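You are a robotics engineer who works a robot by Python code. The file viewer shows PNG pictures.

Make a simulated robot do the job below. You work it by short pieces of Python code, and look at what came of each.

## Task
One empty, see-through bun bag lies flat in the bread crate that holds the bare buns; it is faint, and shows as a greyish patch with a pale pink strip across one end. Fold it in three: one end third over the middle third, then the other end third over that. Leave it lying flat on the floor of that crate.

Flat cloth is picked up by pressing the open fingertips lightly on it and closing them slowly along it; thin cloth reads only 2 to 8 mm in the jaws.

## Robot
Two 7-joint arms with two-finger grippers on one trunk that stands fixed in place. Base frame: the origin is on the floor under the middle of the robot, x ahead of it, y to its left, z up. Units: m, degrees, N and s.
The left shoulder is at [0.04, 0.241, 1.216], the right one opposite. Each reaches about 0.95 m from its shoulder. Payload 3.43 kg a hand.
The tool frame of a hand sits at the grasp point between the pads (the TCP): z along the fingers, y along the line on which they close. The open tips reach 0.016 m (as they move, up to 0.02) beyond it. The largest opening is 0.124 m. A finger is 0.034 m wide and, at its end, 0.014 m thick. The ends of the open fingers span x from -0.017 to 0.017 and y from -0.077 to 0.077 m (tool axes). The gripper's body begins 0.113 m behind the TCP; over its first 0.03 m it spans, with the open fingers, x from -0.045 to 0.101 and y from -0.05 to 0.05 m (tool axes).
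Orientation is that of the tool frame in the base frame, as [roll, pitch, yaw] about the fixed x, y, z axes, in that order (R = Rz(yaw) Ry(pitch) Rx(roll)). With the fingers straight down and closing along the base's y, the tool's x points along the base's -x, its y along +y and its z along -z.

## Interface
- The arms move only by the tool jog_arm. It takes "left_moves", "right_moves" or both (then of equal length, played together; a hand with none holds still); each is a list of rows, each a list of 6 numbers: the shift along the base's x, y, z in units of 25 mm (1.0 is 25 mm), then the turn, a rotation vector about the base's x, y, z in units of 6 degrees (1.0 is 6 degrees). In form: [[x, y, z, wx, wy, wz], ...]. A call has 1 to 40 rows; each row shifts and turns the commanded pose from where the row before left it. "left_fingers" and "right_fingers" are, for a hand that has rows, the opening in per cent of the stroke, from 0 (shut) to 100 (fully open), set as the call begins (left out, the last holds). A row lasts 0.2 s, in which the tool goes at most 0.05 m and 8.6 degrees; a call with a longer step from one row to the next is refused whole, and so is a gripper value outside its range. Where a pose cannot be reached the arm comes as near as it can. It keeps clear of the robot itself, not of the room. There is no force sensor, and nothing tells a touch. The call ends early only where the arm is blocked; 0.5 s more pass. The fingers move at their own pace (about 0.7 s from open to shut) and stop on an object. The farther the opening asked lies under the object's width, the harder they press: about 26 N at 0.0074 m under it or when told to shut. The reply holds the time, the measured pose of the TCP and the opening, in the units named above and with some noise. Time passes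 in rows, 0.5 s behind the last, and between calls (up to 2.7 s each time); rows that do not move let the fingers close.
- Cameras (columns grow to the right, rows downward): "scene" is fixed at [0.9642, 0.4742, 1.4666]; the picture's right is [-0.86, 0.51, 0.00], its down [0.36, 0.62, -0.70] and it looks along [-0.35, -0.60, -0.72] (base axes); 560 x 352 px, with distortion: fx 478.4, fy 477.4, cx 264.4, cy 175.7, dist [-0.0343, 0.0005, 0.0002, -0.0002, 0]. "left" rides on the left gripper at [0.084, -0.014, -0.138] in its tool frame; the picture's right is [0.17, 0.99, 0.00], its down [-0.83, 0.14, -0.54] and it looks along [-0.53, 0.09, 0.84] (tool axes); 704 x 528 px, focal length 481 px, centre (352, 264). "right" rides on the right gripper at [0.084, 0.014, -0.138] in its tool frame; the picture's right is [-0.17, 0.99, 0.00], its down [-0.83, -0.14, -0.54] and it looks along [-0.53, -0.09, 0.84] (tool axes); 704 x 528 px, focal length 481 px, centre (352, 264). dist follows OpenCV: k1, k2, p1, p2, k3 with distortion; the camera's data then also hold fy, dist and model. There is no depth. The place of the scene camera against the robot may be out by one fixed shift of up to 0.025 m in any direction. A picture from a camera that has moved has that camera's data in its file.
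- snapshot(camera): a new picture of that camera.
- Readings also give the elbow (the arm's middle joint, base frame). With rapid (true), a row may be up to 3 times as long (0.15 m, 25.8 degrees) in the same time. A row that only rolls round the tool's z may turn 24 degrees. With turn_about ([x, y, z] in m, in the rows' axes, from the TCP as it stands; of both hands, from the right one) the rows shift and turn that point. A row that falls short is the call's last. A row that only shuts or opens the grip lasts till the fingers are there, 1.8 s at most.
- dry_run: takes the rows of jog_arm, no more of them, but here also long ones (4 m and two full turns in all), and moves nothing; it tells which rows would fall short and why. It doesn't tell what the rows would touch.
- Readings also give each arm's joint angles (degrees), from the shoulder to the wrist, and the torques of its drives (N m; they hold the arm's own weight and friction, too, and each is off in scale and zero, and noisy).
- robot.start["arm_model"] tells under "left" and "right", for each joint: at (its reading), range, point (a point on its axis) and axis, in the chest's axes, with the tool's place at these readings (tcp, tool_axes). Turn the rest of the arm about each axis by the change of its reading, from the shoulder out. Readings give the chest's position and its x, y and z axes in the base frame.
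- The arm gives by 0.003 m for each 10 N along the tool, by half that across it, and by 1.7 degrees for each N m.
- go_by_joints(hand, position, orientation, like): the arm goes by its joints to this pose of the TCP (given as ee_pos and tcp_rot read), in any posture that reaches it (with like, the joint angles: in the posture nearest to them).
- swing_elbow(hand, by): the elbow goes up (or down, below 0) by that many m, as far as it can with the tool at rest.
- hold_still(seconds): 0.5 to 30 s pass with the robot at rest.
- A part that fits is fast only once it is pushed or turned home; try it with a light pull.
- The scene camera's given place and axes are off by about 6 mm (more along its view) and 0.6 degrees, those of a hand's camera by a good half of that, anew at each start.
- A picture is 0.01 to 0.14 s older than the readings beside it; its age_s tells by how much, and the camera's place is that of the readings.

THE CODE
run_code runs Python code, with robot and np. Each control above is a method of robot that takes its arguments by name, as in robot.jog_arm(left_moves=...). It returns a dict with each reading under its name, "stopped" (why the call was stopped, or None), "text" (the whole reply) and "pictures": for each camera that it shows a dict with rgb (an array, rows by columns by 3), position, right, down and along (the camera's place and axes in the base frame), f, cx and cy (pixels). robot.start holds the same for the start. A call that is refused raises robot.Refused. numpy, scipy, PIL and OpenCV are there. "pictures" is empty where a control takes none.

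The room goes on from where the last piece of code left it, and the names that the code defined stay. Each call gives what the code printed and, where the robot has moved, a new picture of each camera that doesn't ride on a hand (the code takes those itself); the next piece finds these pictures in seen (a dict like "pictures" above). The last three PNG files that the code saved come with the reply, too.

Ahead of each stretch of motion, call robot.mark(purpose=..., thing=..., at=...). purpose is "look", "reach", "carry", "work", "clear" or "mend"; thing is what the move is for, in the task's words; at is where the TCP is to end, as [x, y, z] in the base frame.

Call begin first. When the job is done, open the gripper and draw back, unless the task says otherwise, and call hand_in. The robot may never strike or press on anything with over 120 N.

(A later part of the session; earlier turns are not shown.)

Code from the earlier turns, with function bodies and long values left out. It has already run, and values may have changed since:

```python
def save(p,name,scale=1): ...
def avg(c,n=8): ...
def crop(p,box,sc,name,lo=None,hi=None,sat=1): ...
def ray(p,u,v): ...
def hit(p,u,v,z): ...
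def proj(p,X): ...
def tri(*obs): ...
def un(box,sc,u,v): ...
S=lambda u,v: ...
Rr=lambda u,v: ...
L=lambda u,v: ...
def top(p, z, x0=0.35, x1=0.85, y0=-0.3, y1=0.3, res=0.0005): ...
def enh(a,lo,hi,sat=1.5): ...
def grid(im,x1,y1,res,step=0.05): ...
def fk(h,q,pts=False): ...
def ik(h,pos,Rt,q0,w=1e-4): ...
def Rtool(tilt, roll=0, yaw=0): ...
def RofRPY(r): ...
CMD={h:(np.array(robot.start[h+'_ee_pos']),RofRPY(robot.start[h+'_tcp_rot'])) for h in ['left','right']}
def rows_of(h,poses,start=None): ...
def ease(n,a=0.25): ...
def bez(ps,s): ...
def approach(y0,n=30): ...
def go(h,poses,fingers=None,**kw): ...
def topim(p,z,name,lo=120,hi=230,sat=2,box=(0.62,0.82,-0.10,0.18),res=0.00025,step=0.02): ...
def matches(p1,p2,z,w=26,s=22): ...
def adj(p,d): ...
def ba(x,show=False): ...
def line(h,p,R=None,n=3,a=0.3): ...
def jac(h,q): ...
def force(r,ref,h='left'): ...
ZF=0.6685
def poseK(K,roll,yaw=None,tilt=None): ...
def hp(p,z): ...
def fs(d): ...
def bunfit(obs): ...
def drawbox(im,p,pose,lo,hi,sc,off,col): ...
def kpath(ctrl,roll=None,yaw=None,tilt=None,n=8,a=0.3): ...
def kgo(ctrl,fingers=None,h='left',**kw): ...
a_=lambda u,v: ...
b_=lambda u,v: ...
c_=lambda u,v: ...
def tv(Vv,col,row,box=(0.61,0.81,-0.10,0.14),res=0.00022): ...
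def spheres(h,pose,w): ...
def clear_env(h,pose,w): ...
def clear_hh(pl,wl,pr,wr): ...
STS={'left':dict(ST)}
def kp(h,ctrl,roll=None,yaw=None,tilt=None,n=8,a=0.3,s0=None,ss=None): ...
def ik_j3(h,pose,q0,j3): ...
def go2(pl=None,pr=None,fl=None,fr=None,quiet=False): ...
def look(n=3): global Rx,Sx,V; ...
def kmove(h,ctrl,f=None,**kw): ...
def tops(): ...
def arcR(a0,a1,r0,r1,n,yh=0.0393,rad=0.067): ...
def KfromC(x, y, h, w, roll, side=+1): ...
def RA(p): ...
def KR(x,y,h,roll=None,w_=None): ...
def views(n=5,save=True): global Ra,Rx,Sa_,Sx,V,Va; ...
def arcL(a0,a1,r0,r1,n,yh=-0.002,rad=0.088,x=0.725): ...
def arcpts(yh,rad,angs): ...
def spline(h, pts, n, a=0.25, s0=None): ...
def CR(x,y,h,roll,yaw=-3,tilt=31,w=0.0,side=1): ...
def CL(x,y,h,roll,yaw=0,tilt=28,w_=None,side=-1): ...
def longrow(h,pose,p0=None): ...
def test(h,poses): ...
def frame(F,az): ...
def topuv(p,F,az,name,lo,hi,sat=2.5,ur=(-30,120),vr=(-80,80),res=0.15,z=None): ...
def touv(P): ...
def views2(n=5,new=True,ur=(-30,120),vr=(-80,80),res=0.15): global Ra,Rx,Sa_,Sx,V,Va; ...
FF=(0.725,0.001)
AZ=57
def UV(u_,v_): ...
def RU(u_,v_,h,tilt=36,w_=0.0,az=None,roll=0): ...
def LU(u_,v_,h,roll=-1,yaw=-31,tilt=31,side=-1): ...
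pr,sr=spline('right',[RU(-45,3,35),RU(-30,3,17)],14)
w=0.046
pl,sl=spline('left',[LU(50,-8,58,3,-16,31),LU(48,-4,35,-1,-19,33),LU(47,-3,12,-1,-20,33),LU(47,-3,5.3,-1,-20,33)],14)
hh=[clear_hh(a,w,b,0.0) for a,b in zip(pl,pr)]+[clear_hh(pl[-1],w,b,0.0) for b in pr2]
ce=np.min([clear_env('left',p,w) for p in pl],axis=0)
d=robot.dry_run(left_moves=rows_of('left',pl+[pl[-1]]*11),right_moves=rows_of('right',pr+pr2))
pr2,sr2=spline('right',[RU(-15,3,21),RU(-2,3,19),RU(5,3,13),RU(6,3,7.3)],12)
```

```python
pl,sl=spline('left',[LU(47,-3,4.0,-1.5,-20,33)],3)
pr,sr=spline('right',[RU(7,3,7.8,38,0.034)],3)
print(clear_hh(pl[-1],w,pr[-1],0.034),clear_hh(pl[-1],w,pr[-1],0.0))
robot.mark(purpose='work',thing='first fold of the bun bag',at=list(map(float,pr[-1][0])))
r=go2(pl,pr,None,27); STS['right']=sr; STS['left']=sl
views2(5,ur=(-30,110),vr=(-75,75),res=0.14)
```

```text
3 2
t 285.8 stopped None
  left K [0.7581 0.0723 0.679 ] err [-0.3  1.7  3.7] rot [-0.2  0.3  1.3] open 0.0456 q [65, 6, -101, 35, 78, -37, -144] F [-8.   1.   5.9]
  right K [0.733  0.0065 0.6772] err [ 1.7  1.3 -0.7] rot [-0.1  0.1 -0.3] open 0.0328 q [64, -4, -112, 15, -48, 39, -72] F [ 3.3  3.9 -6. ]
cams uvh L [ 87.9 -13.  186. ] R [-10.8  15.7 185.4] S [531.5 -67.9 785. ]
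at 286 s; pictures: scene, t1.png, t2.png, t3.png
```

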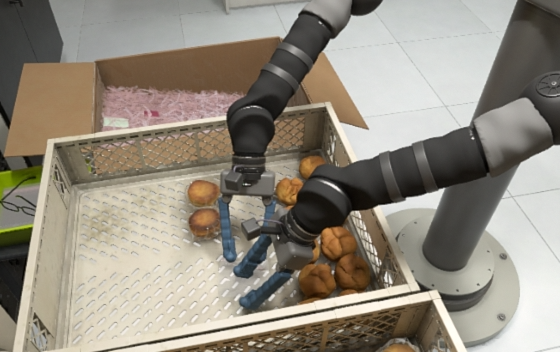

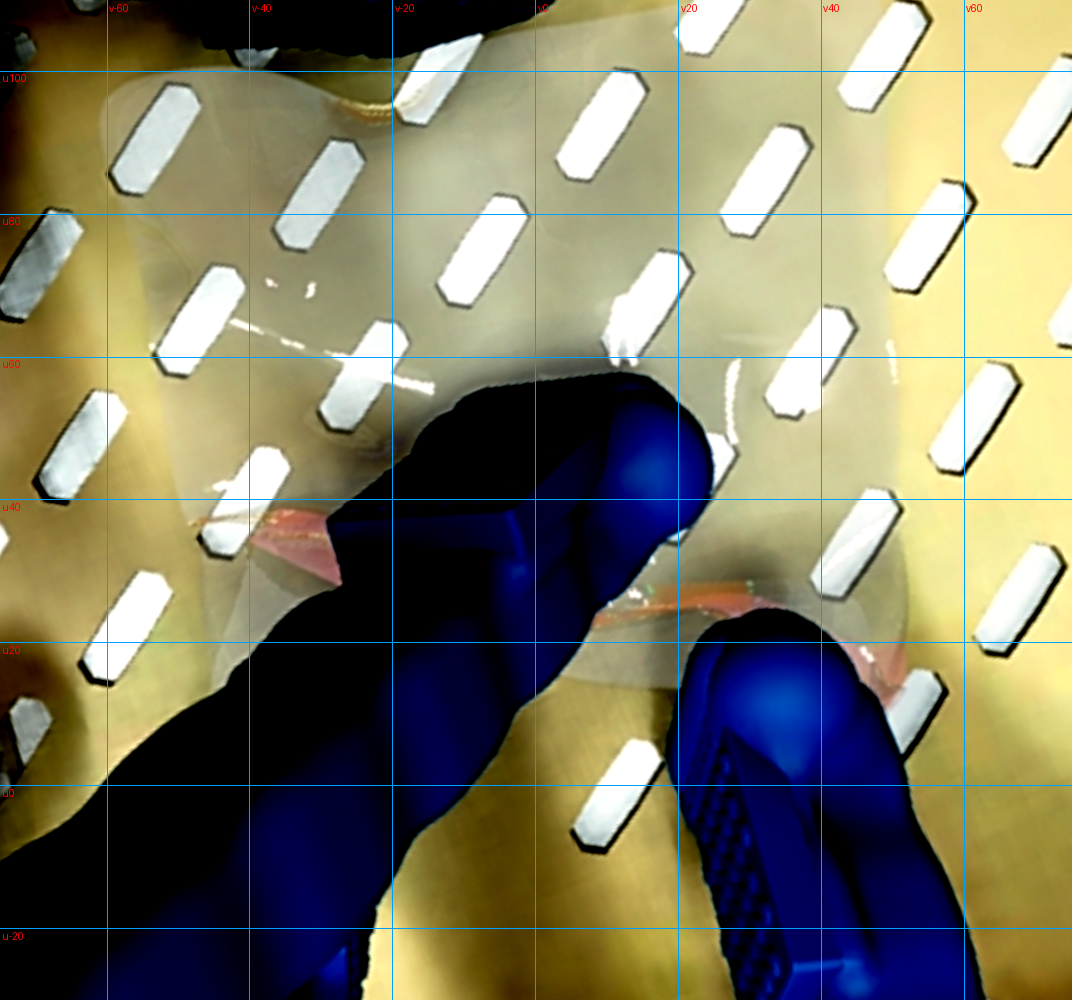

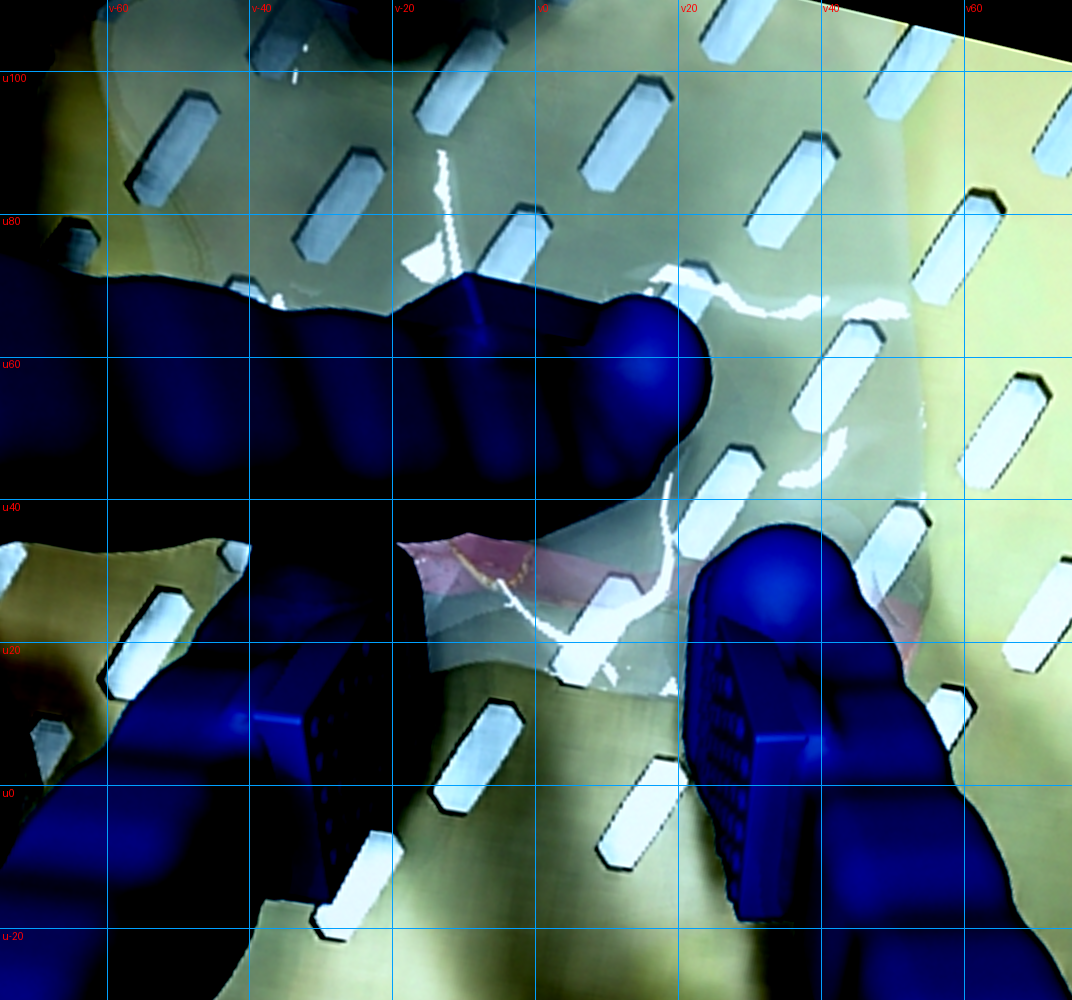

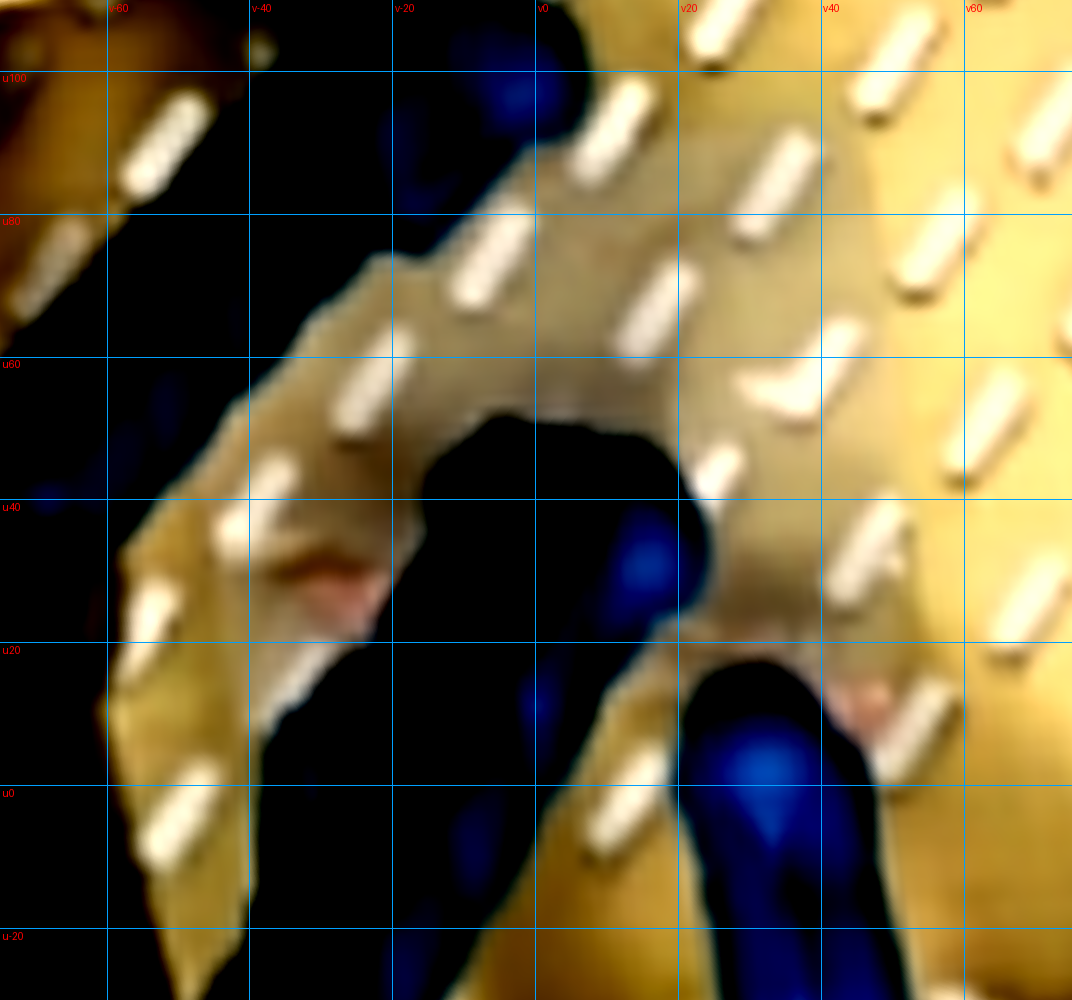

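```python
pl1,sl1=spline('left',[LU(50,-3,11,-2.5,-20,33),LU(61,-3,12,-3,-20,33),LU(65,-3,3.5,-3,-20,33)],9)
pl2,sl2=spline('left',[LU(48,-3,3.5,-3,-20,33)],8,s0=sl1)
pr2,sr2=spline('right',[RU(6,3,13.5,38,0.034),RU(6,3,13.5,38,0.034)][:1],3)
pr3,sr3=spline('right',[RU(7,3,5.5,38,0.034)],4,s0=sr2)
PL=pl1+[pl1[-1]]*2+pl2+[pl2[-1]]*4; PR=[CMD['right']]*9+pr2+[pr2[-1]]*7+pr3
hh=[clear_hh(a,w,b,0.034) for a,b in zip(PL,PR)]; print(len(PL),len(PR),hh,np.min([clear_env('left',p,w) for p in PL],axis=0))
d=robot.dry_run(left_moves=rows_of('left',PL),right_moves=rows_of('right',PR)); print(d['text'])
if 'every row' in d['text'] and min(hh)>=2:
    robot.mark(purpose='mend',thing='first fold of the bun bag',at=list(map(float,PL[-1][0])))
    r=go2(PL,PR,None,None); STS['left']=sl2; STS['right']=sr3
    views2(5,ur=(-30,110),vr=(-75,75),res=0.14)
```

```text
23 23 [3, 5, 8, 11, 15, 18, 19, 19, 18, 18, 17, 16, 14, 12, 9, 7, 4, 2, 2, 2, 3, 4, 4] [48.  42.  -0.8]
every row is in reach
t 290.8 stopped None
  left K [0.7584 0.0729 0.6795] err [-0.6  1.4  4. ] rot [-0.2  0.   0.8] open 0.0452 q [65, 6, -102, 36, 75, -37, -142] F [-7.   0.8  7.9]
  right K [0.7334 0.0066 0.6787] err [2.  1.4 3.1] rot [-0.2 -0.1 -0.3] open 0.0328 q [63, -6, -111, 10, -48, 41, -76] F [2.2 2.2 0.2]
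cams uvh L [ 83.5 -13.  186.6] R [ -9.   16.1 183.7] S [531.5 -67.9 785. ]
at 291 s; pictures: scene, t1.png, t2.png, t3.png
```

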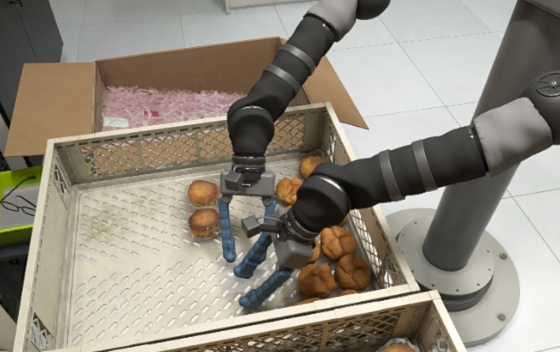

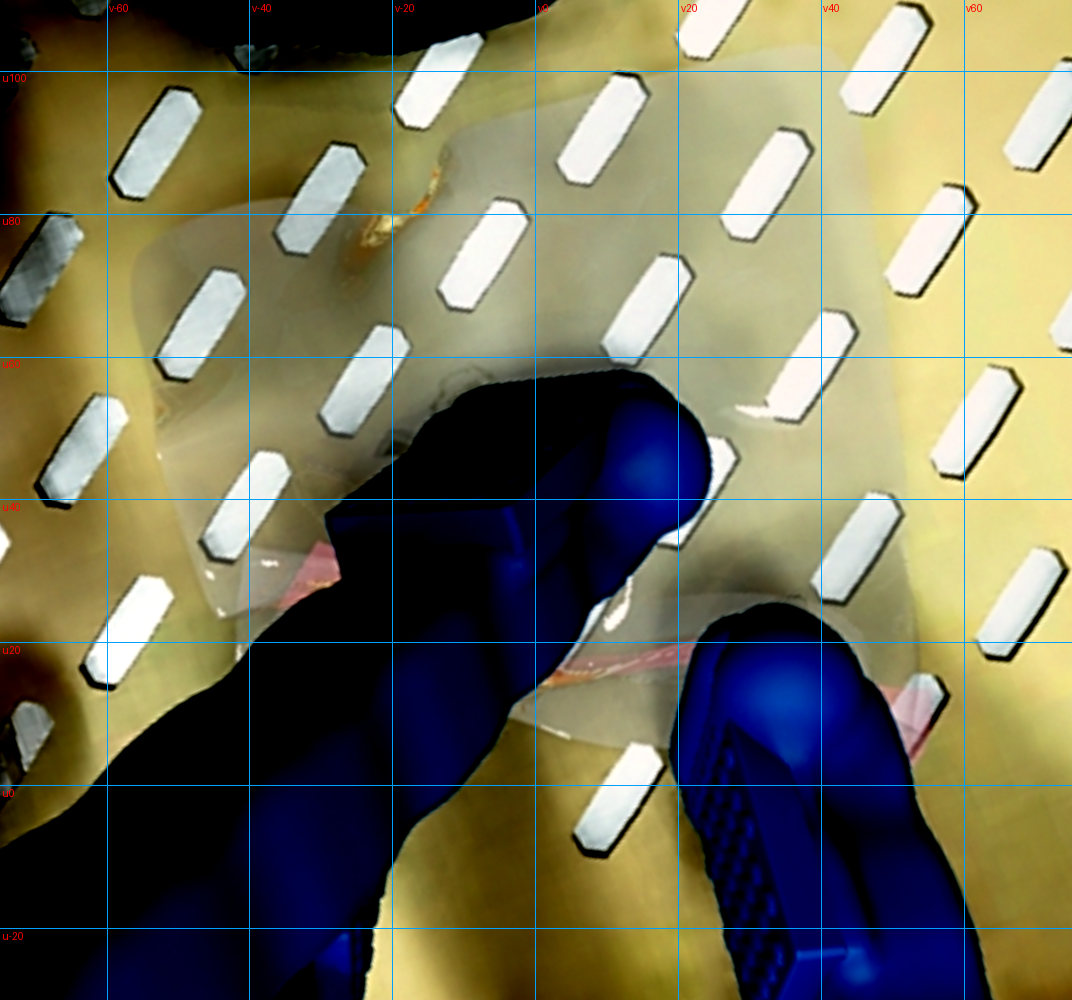

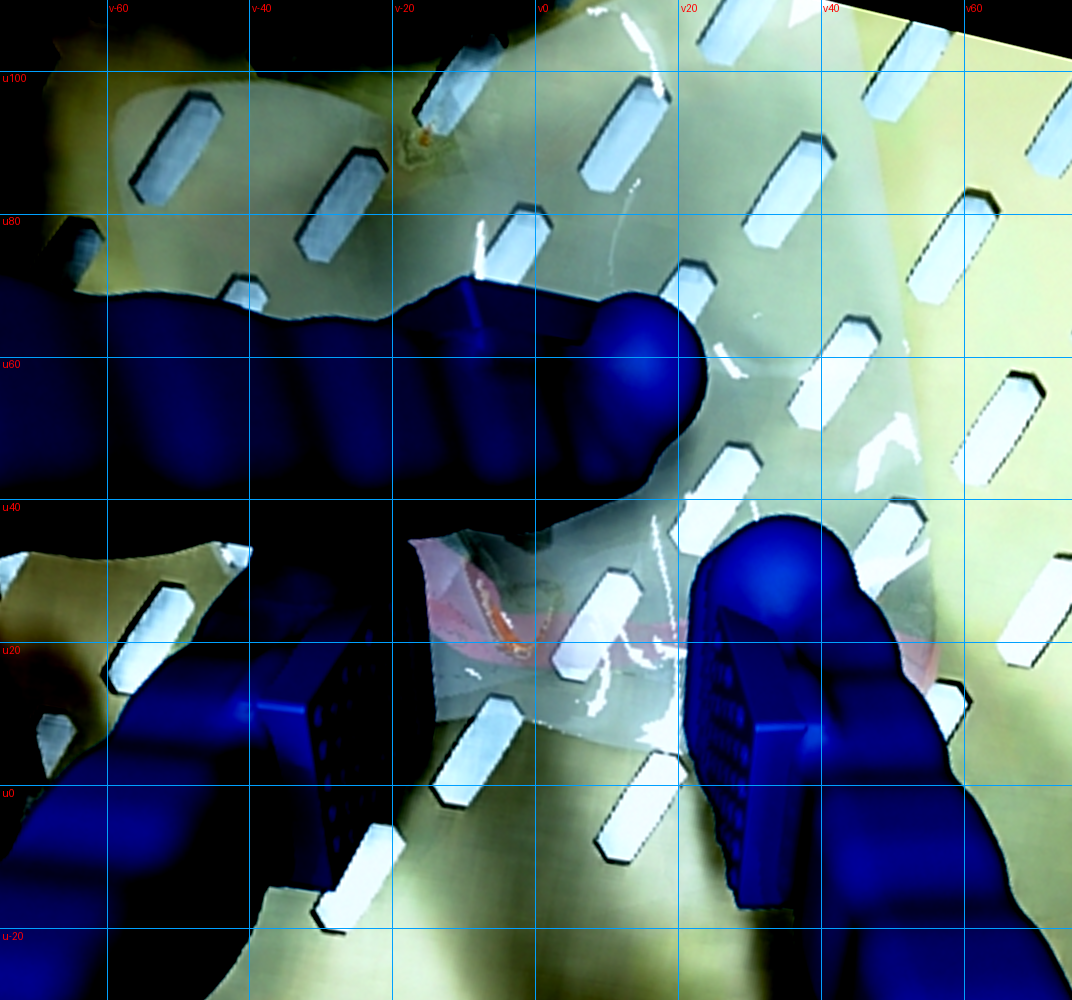

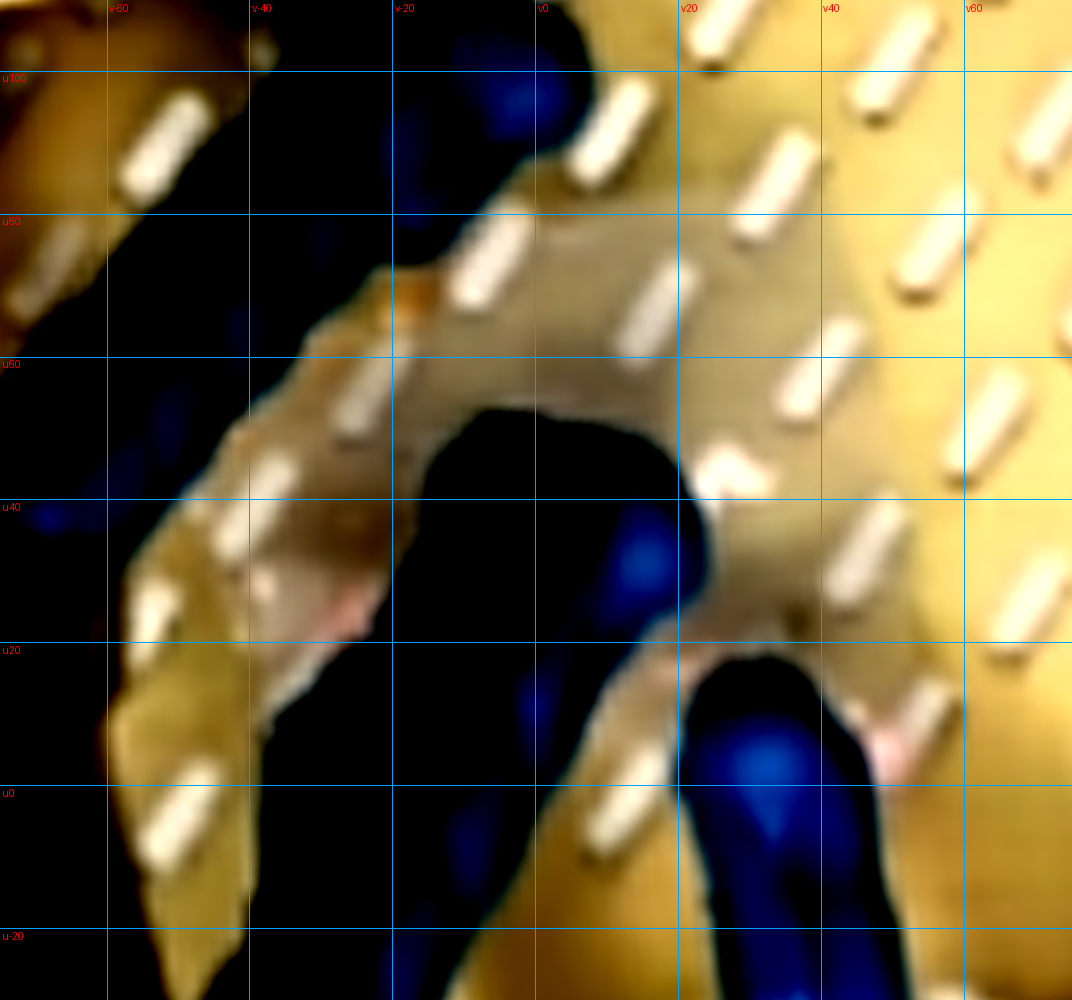

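```python
Rx=avg('right',10); V=avg('left',10)
crop(Rx,(170,120,600,420),2.6,'r.png',20,235,1.8); crop(V,(330,90,640,480),2.6,'l.png',30,235,1.8)
```

```text
at 291 s; pictures: r.png, l.png
```

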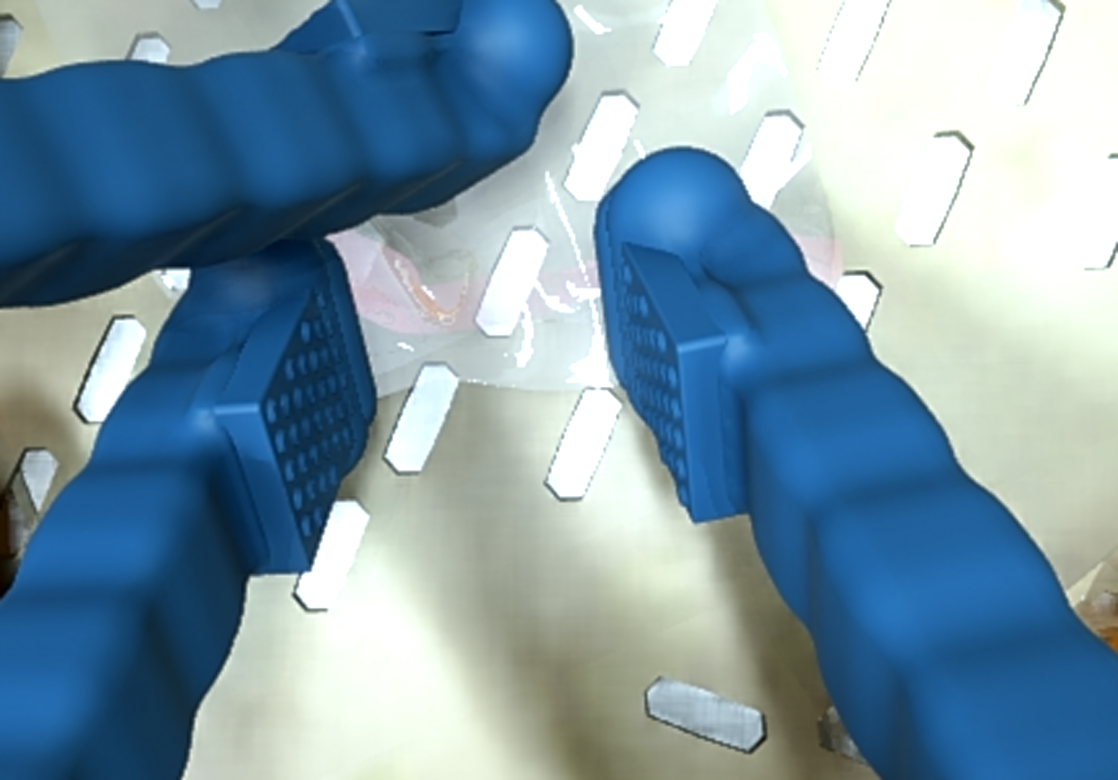

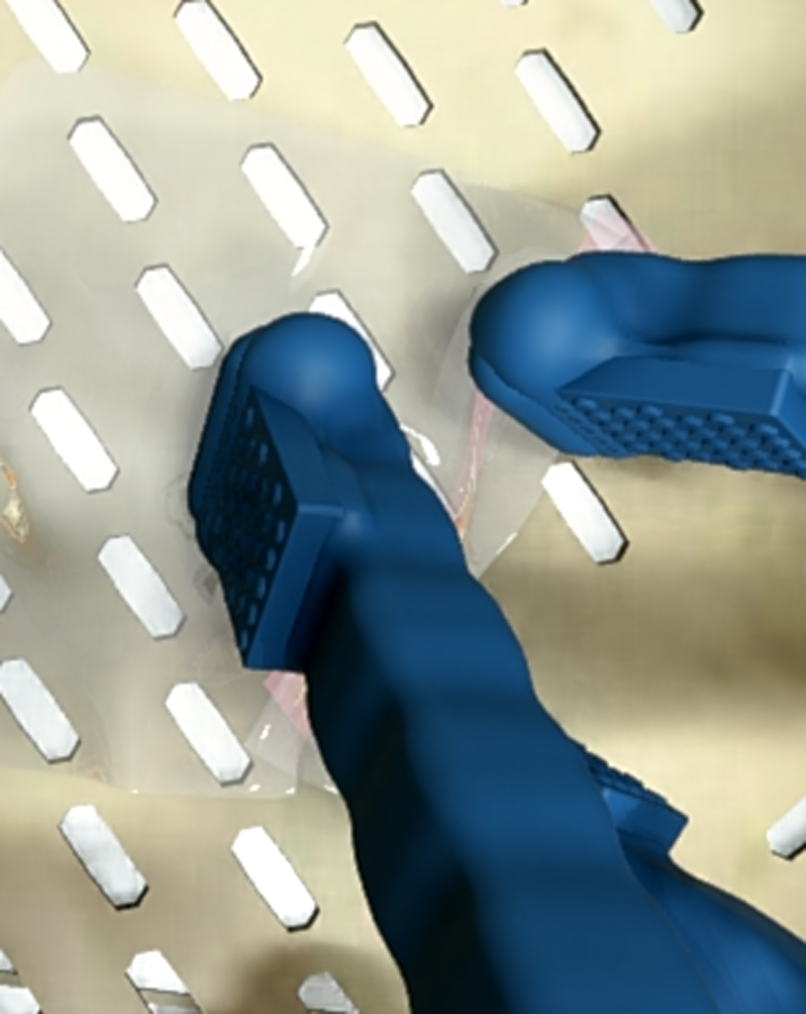

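```python
pr,sr=spline('right',[RU(2,3,18,38,0.034),RU(-12,3,26,38,0.034),RU(-28,3,26,38,0.034)],8)
print([clear_hh(CMD['left'],w,b,0.034) for b in pr],clear_env('right',pr[-1],0.06))
robot.mark(purpose='reach',thing='first fold of the bun bag',at=list(map(float,pr[-1][0])))
r=go2(None,pr,None,None,True); STS['right']=sr
views2(6,ur=(-30,110),vr=(-75,75),res=0.14); crop(Rx,(120,0,640,300),2.2,'t3.png',100,255,2.0)
```

```text
[4, 3, 4, 10, 16, 23, 28, 30] (14, 139, np.float64(21.3))
t 292.8 stopped None
  right K [ 0.7127 -0.0246  0.6957] err [ 0.5 -0.4 -0.4] rot [-0.2  0.1 -0.2] open 0.0328 q [72, 11, -117, 44, -55, 26, -52] F [ 0.9  4.2 -3.9]
cams uvh L [ 83.6 -13.  186.6] R [-45.7  16.5 203.4] S [531.5 -67.9 785. ]
at 293 s; pictures: scene, t1.png, t2.png, t3.png
```

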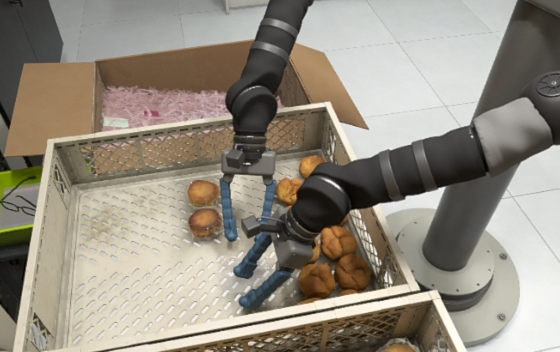

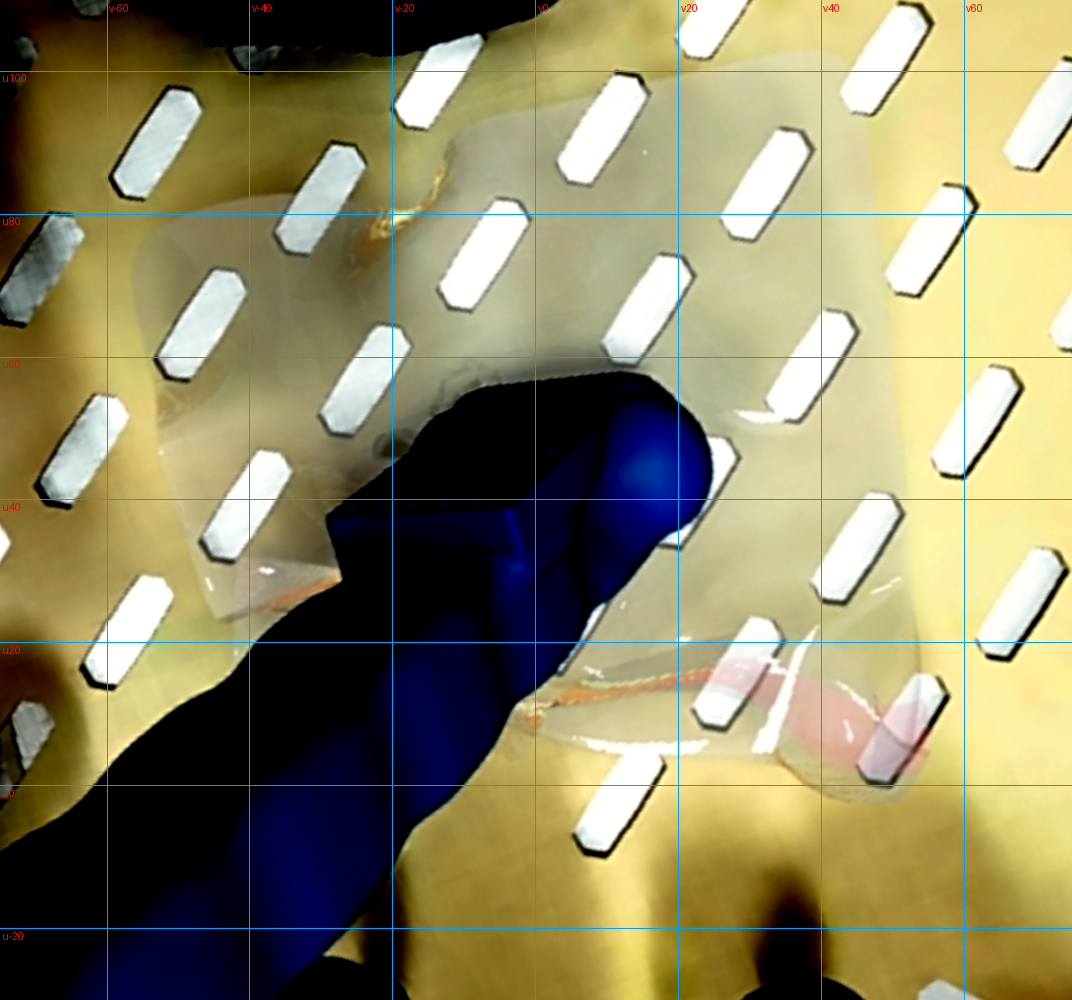

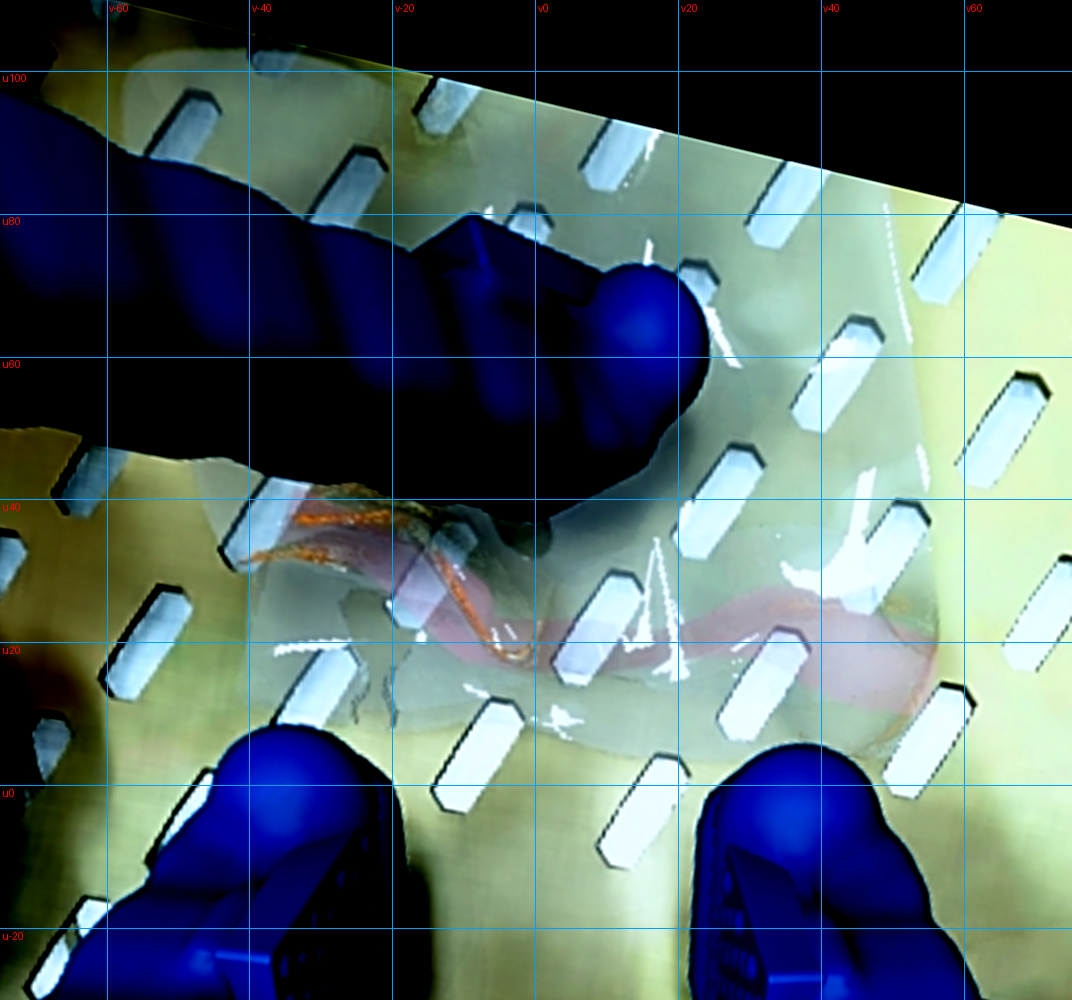

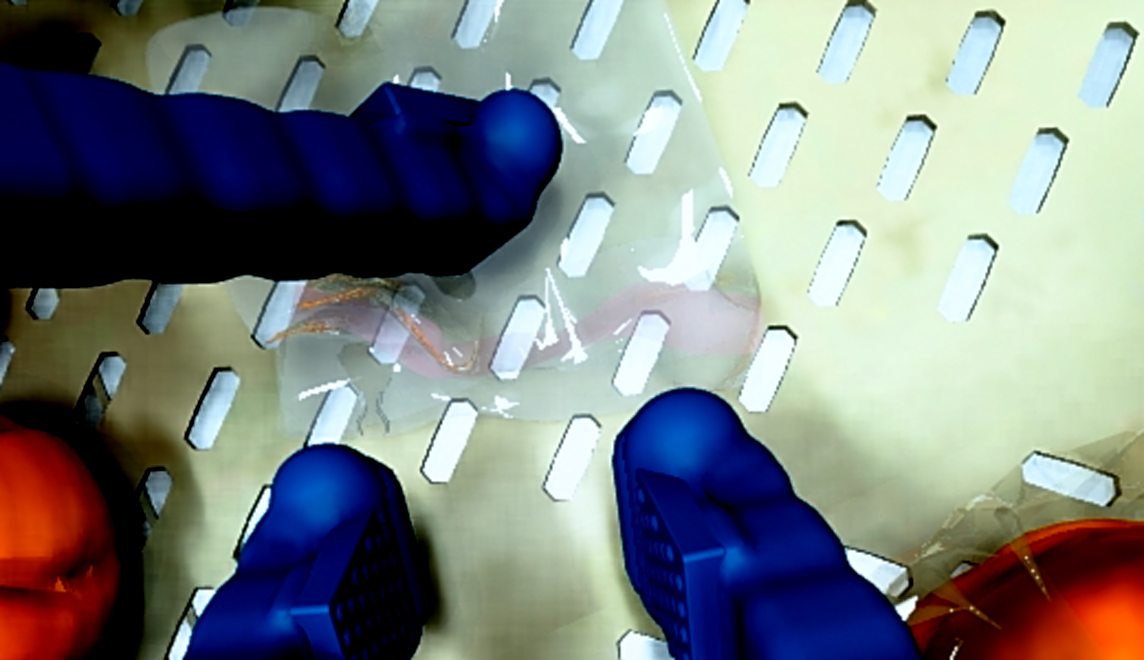

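```python
pl1,sl1=spline('left',[LU(50,-2,11,-3,-20,33),LU(58,1,11,-3,-20,33),LU(60,2,3.5,-3,-20,33)],8)
pl2,sl2=spline('left',[LU(41,-7,3.5,-3,-20,33)],9,s0=sl1)
PL=pl1+[pl1[-1]]+pl2
pr,sr=spline('right',[RU(-40,-4,27,38,0.0),RU(-42,-7,20,38,0.0)],10)
PR=pr+[pr[-1]]*(len(PL)-len(pr))
hh=[clear_hh(a,w,b,0.01) for a,b in zip(PL,PR)]; print(hh,np.min([clear_env('left',p,w) for p in PL],axis=0),np.min([clear_env('right',p,0.01) for p in PR],axis=0))
d=robot.dry_run(left_moves=rows_of('left',PL),right_moves=rows_of('right',PR)); print(d['text'])
if 'every row' in d['text'] and min(hh)>=2:
    robot.mark(purpose='carry',thing='bun bag',at=list(map(float,PL[-1][0])))
    r=go2(PL,PR,None,0); STS['left']=sl2; STS['right']=sr
    FF=tuple(UV(-19,-9)); print(FF)
    views2(6,ur=(-30,110),vr=(-75,75),res=0.14)
```

```text
[34, 37, 41, 47, 53, 55, 56, 57, 58, 57, 55, 53, 50, 48, 45, 42, 41, 40] [46.  48.  -0.8] [ 29.  124.   12.9]
every row is in reach
t 296.4 stopped None
  left K [0.7525 0.0699 0.6785] err [0.6 2.2 3. ] rot [-0.3 -0.   0.9] open 0.0457 q [66, 6, -105, 39, 74, -37, -137] F [-5.9 -0.   7. ]
  right K [ 0.6969 -0.0302  0.6864] err [ 0.7  0.3 -1.3] rot [-0.2  0.1 -0.2] open 0.0 q [72, 13, -120, 50, -56, 22, -48] F [-1.2  3.4 -1.5]
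(np.float64(0.7071038232232056), np.float64(-0.01003298947582781))
cams uvh L [ 96.9  -7.3 186.9] R [-38.8  13.9 195.4] S [550.5 -58.9 785. ]
at 297 s; pictures: scene, t1.png, t2.png, t3.png
```

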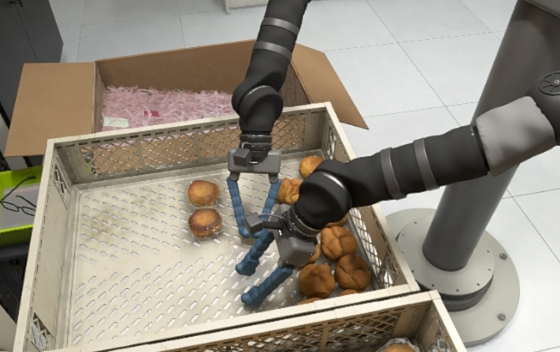

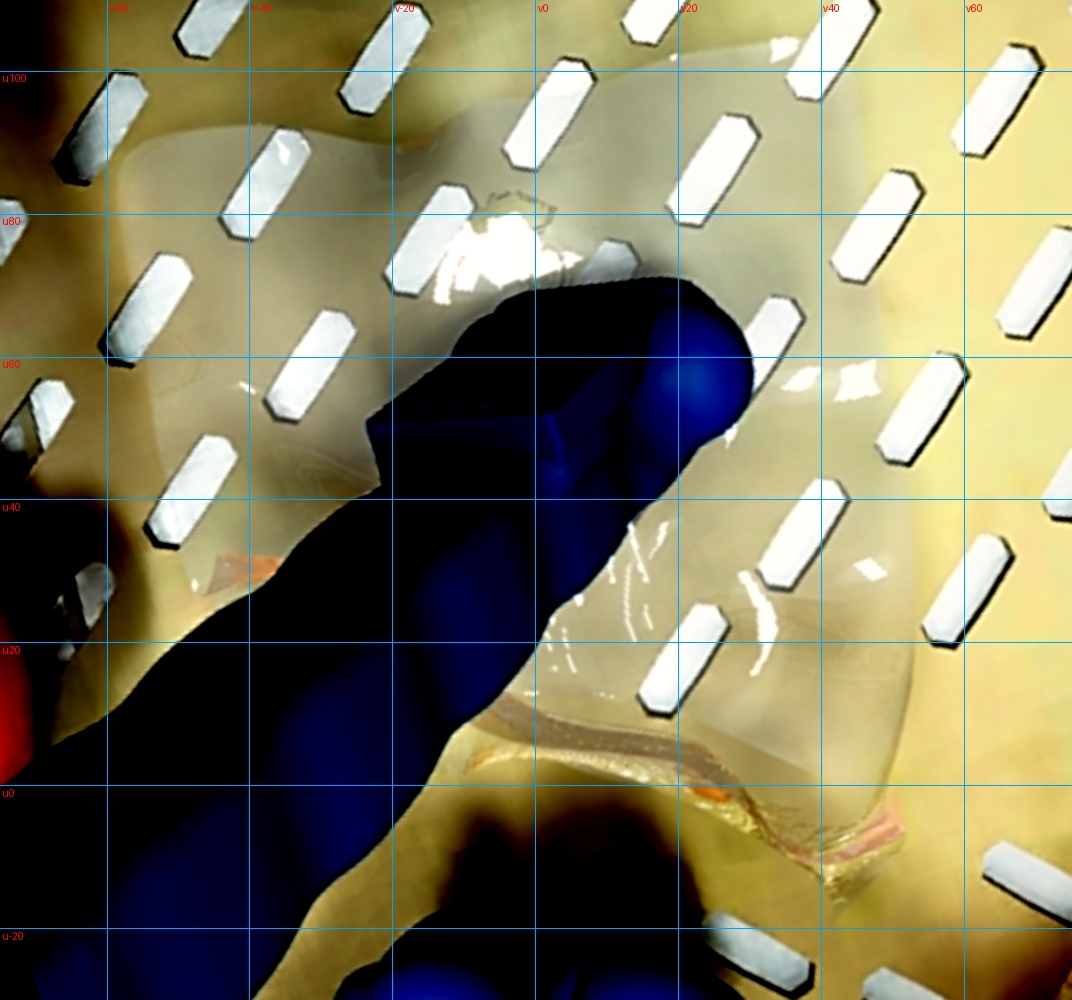

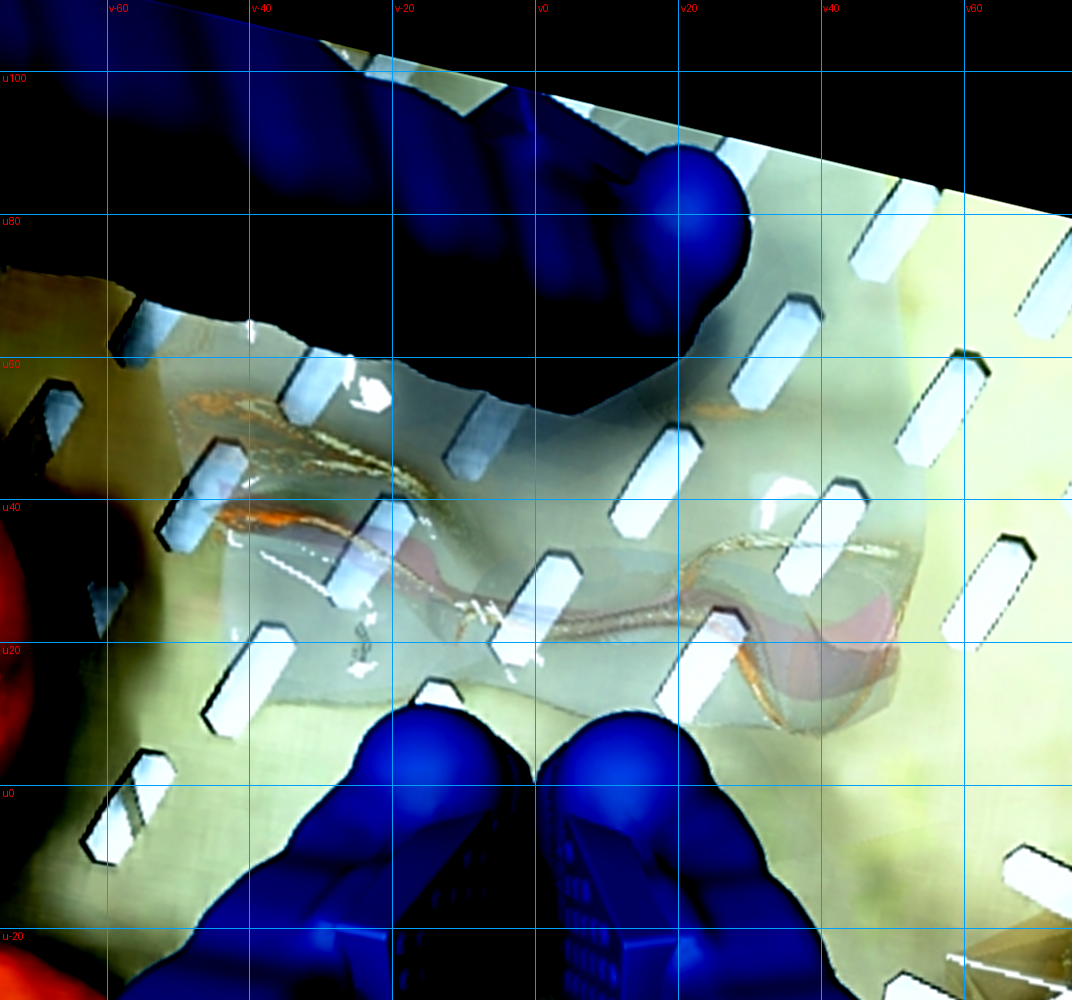

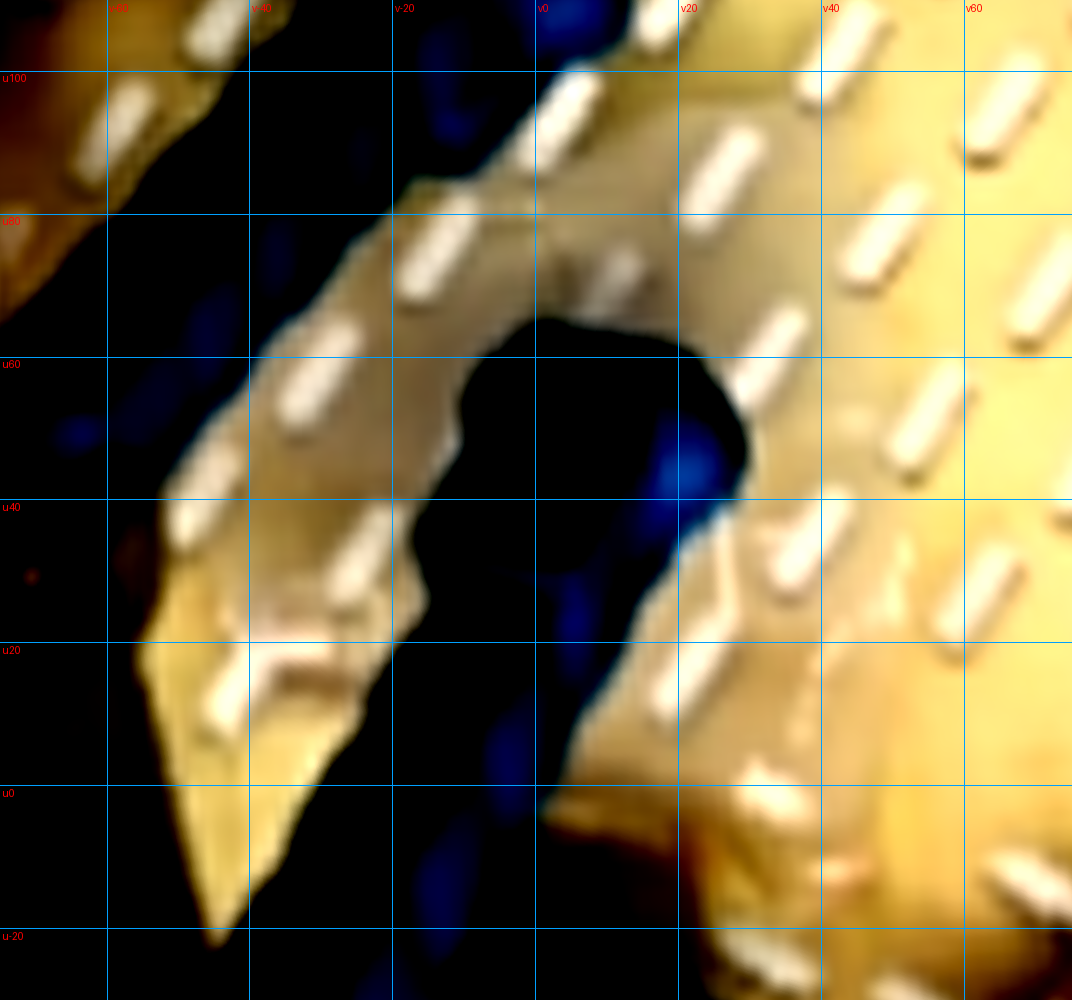

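```python
pr,sr=spline('right',[RU(0,0,20,38),RU(13,-1,17.5,38),RU(22,-1,11,38),RU(25,-1,6,38)],13)
hh=[clear_hh(CMD['left'],w,b,0.0) for b in pr]; print(hh)
d=robot.dry_run(right_moves=rows_of('right',pr)); print(d['text'])
if 'every row' in d['text'] and min(hh)>=-1:
    robot.mark(purpose='work',thing='pink end third of the bun bag',at=list(map(float,pr[-1][0])))
    r=go2(None,pr,None,None); STS['right']=sr
    views2(6,ur=(-30,110),vr=(-75,75),res=0.14)
```

```text
[40, 37, 33, 27, 22, 17, 12, 7, 3, -1, -2, -2, -2]
every row is in reach
at 297 s; pictures: scene
```

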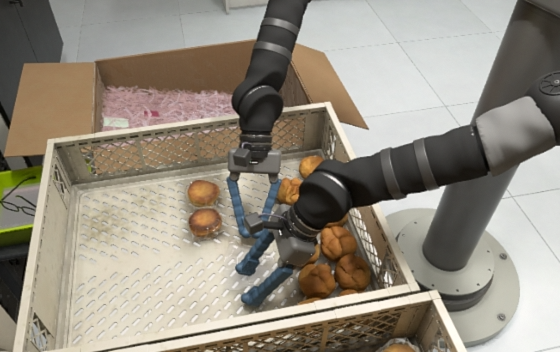

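```python
pr,sr=spline('right',[RU(0,0,20,38),RU(11,0,17.5,38),RU(18,0,12,38),RU(21,0,6,38)],13)
hh=[clear_hh(CMD['left'],w,b,0.0) for b in pr]; print(hh)
if min(hh)>=1:
    robot.mark(purpose='work',thing='pink end third of the bun bag',at=list(map(float,pr[-1][0])))
    r=go2(None,pr,None,None); STS['right']=sr
    views2(6,ur=(-30,110),vr=(-75,75),res=0.14)
```

```text
[40, 37, 33, 28, 23, 18, 14, 9, 6, 2, 1, 1, 1]
t 299.6 stopped None
  left K [0.7524 0.0701 0.6785] err [0.5 2.4 3. ] rot [-0.3  0.1  0.9] open 0.0457 q [66, 6, -105, 39, 74, -37, -137] F [-7.5  0.8  7.8]
  right K [0.719  0.0091 0.6751] err [0.5 1.5 1.4] rot [-0.2  0.1 -0.1] open 0.0 q [66, 2, -113, 30, -55, 31, -60] F [ 0.4  2.2 -0.4]
cams uvh L [ 97.   -7.4 186.9] R [  4.1  12.  183.7] S [550.5 -58.9 785. ]
at 300 s; pictures: scene, t1.png, t2.png, t3.png
```

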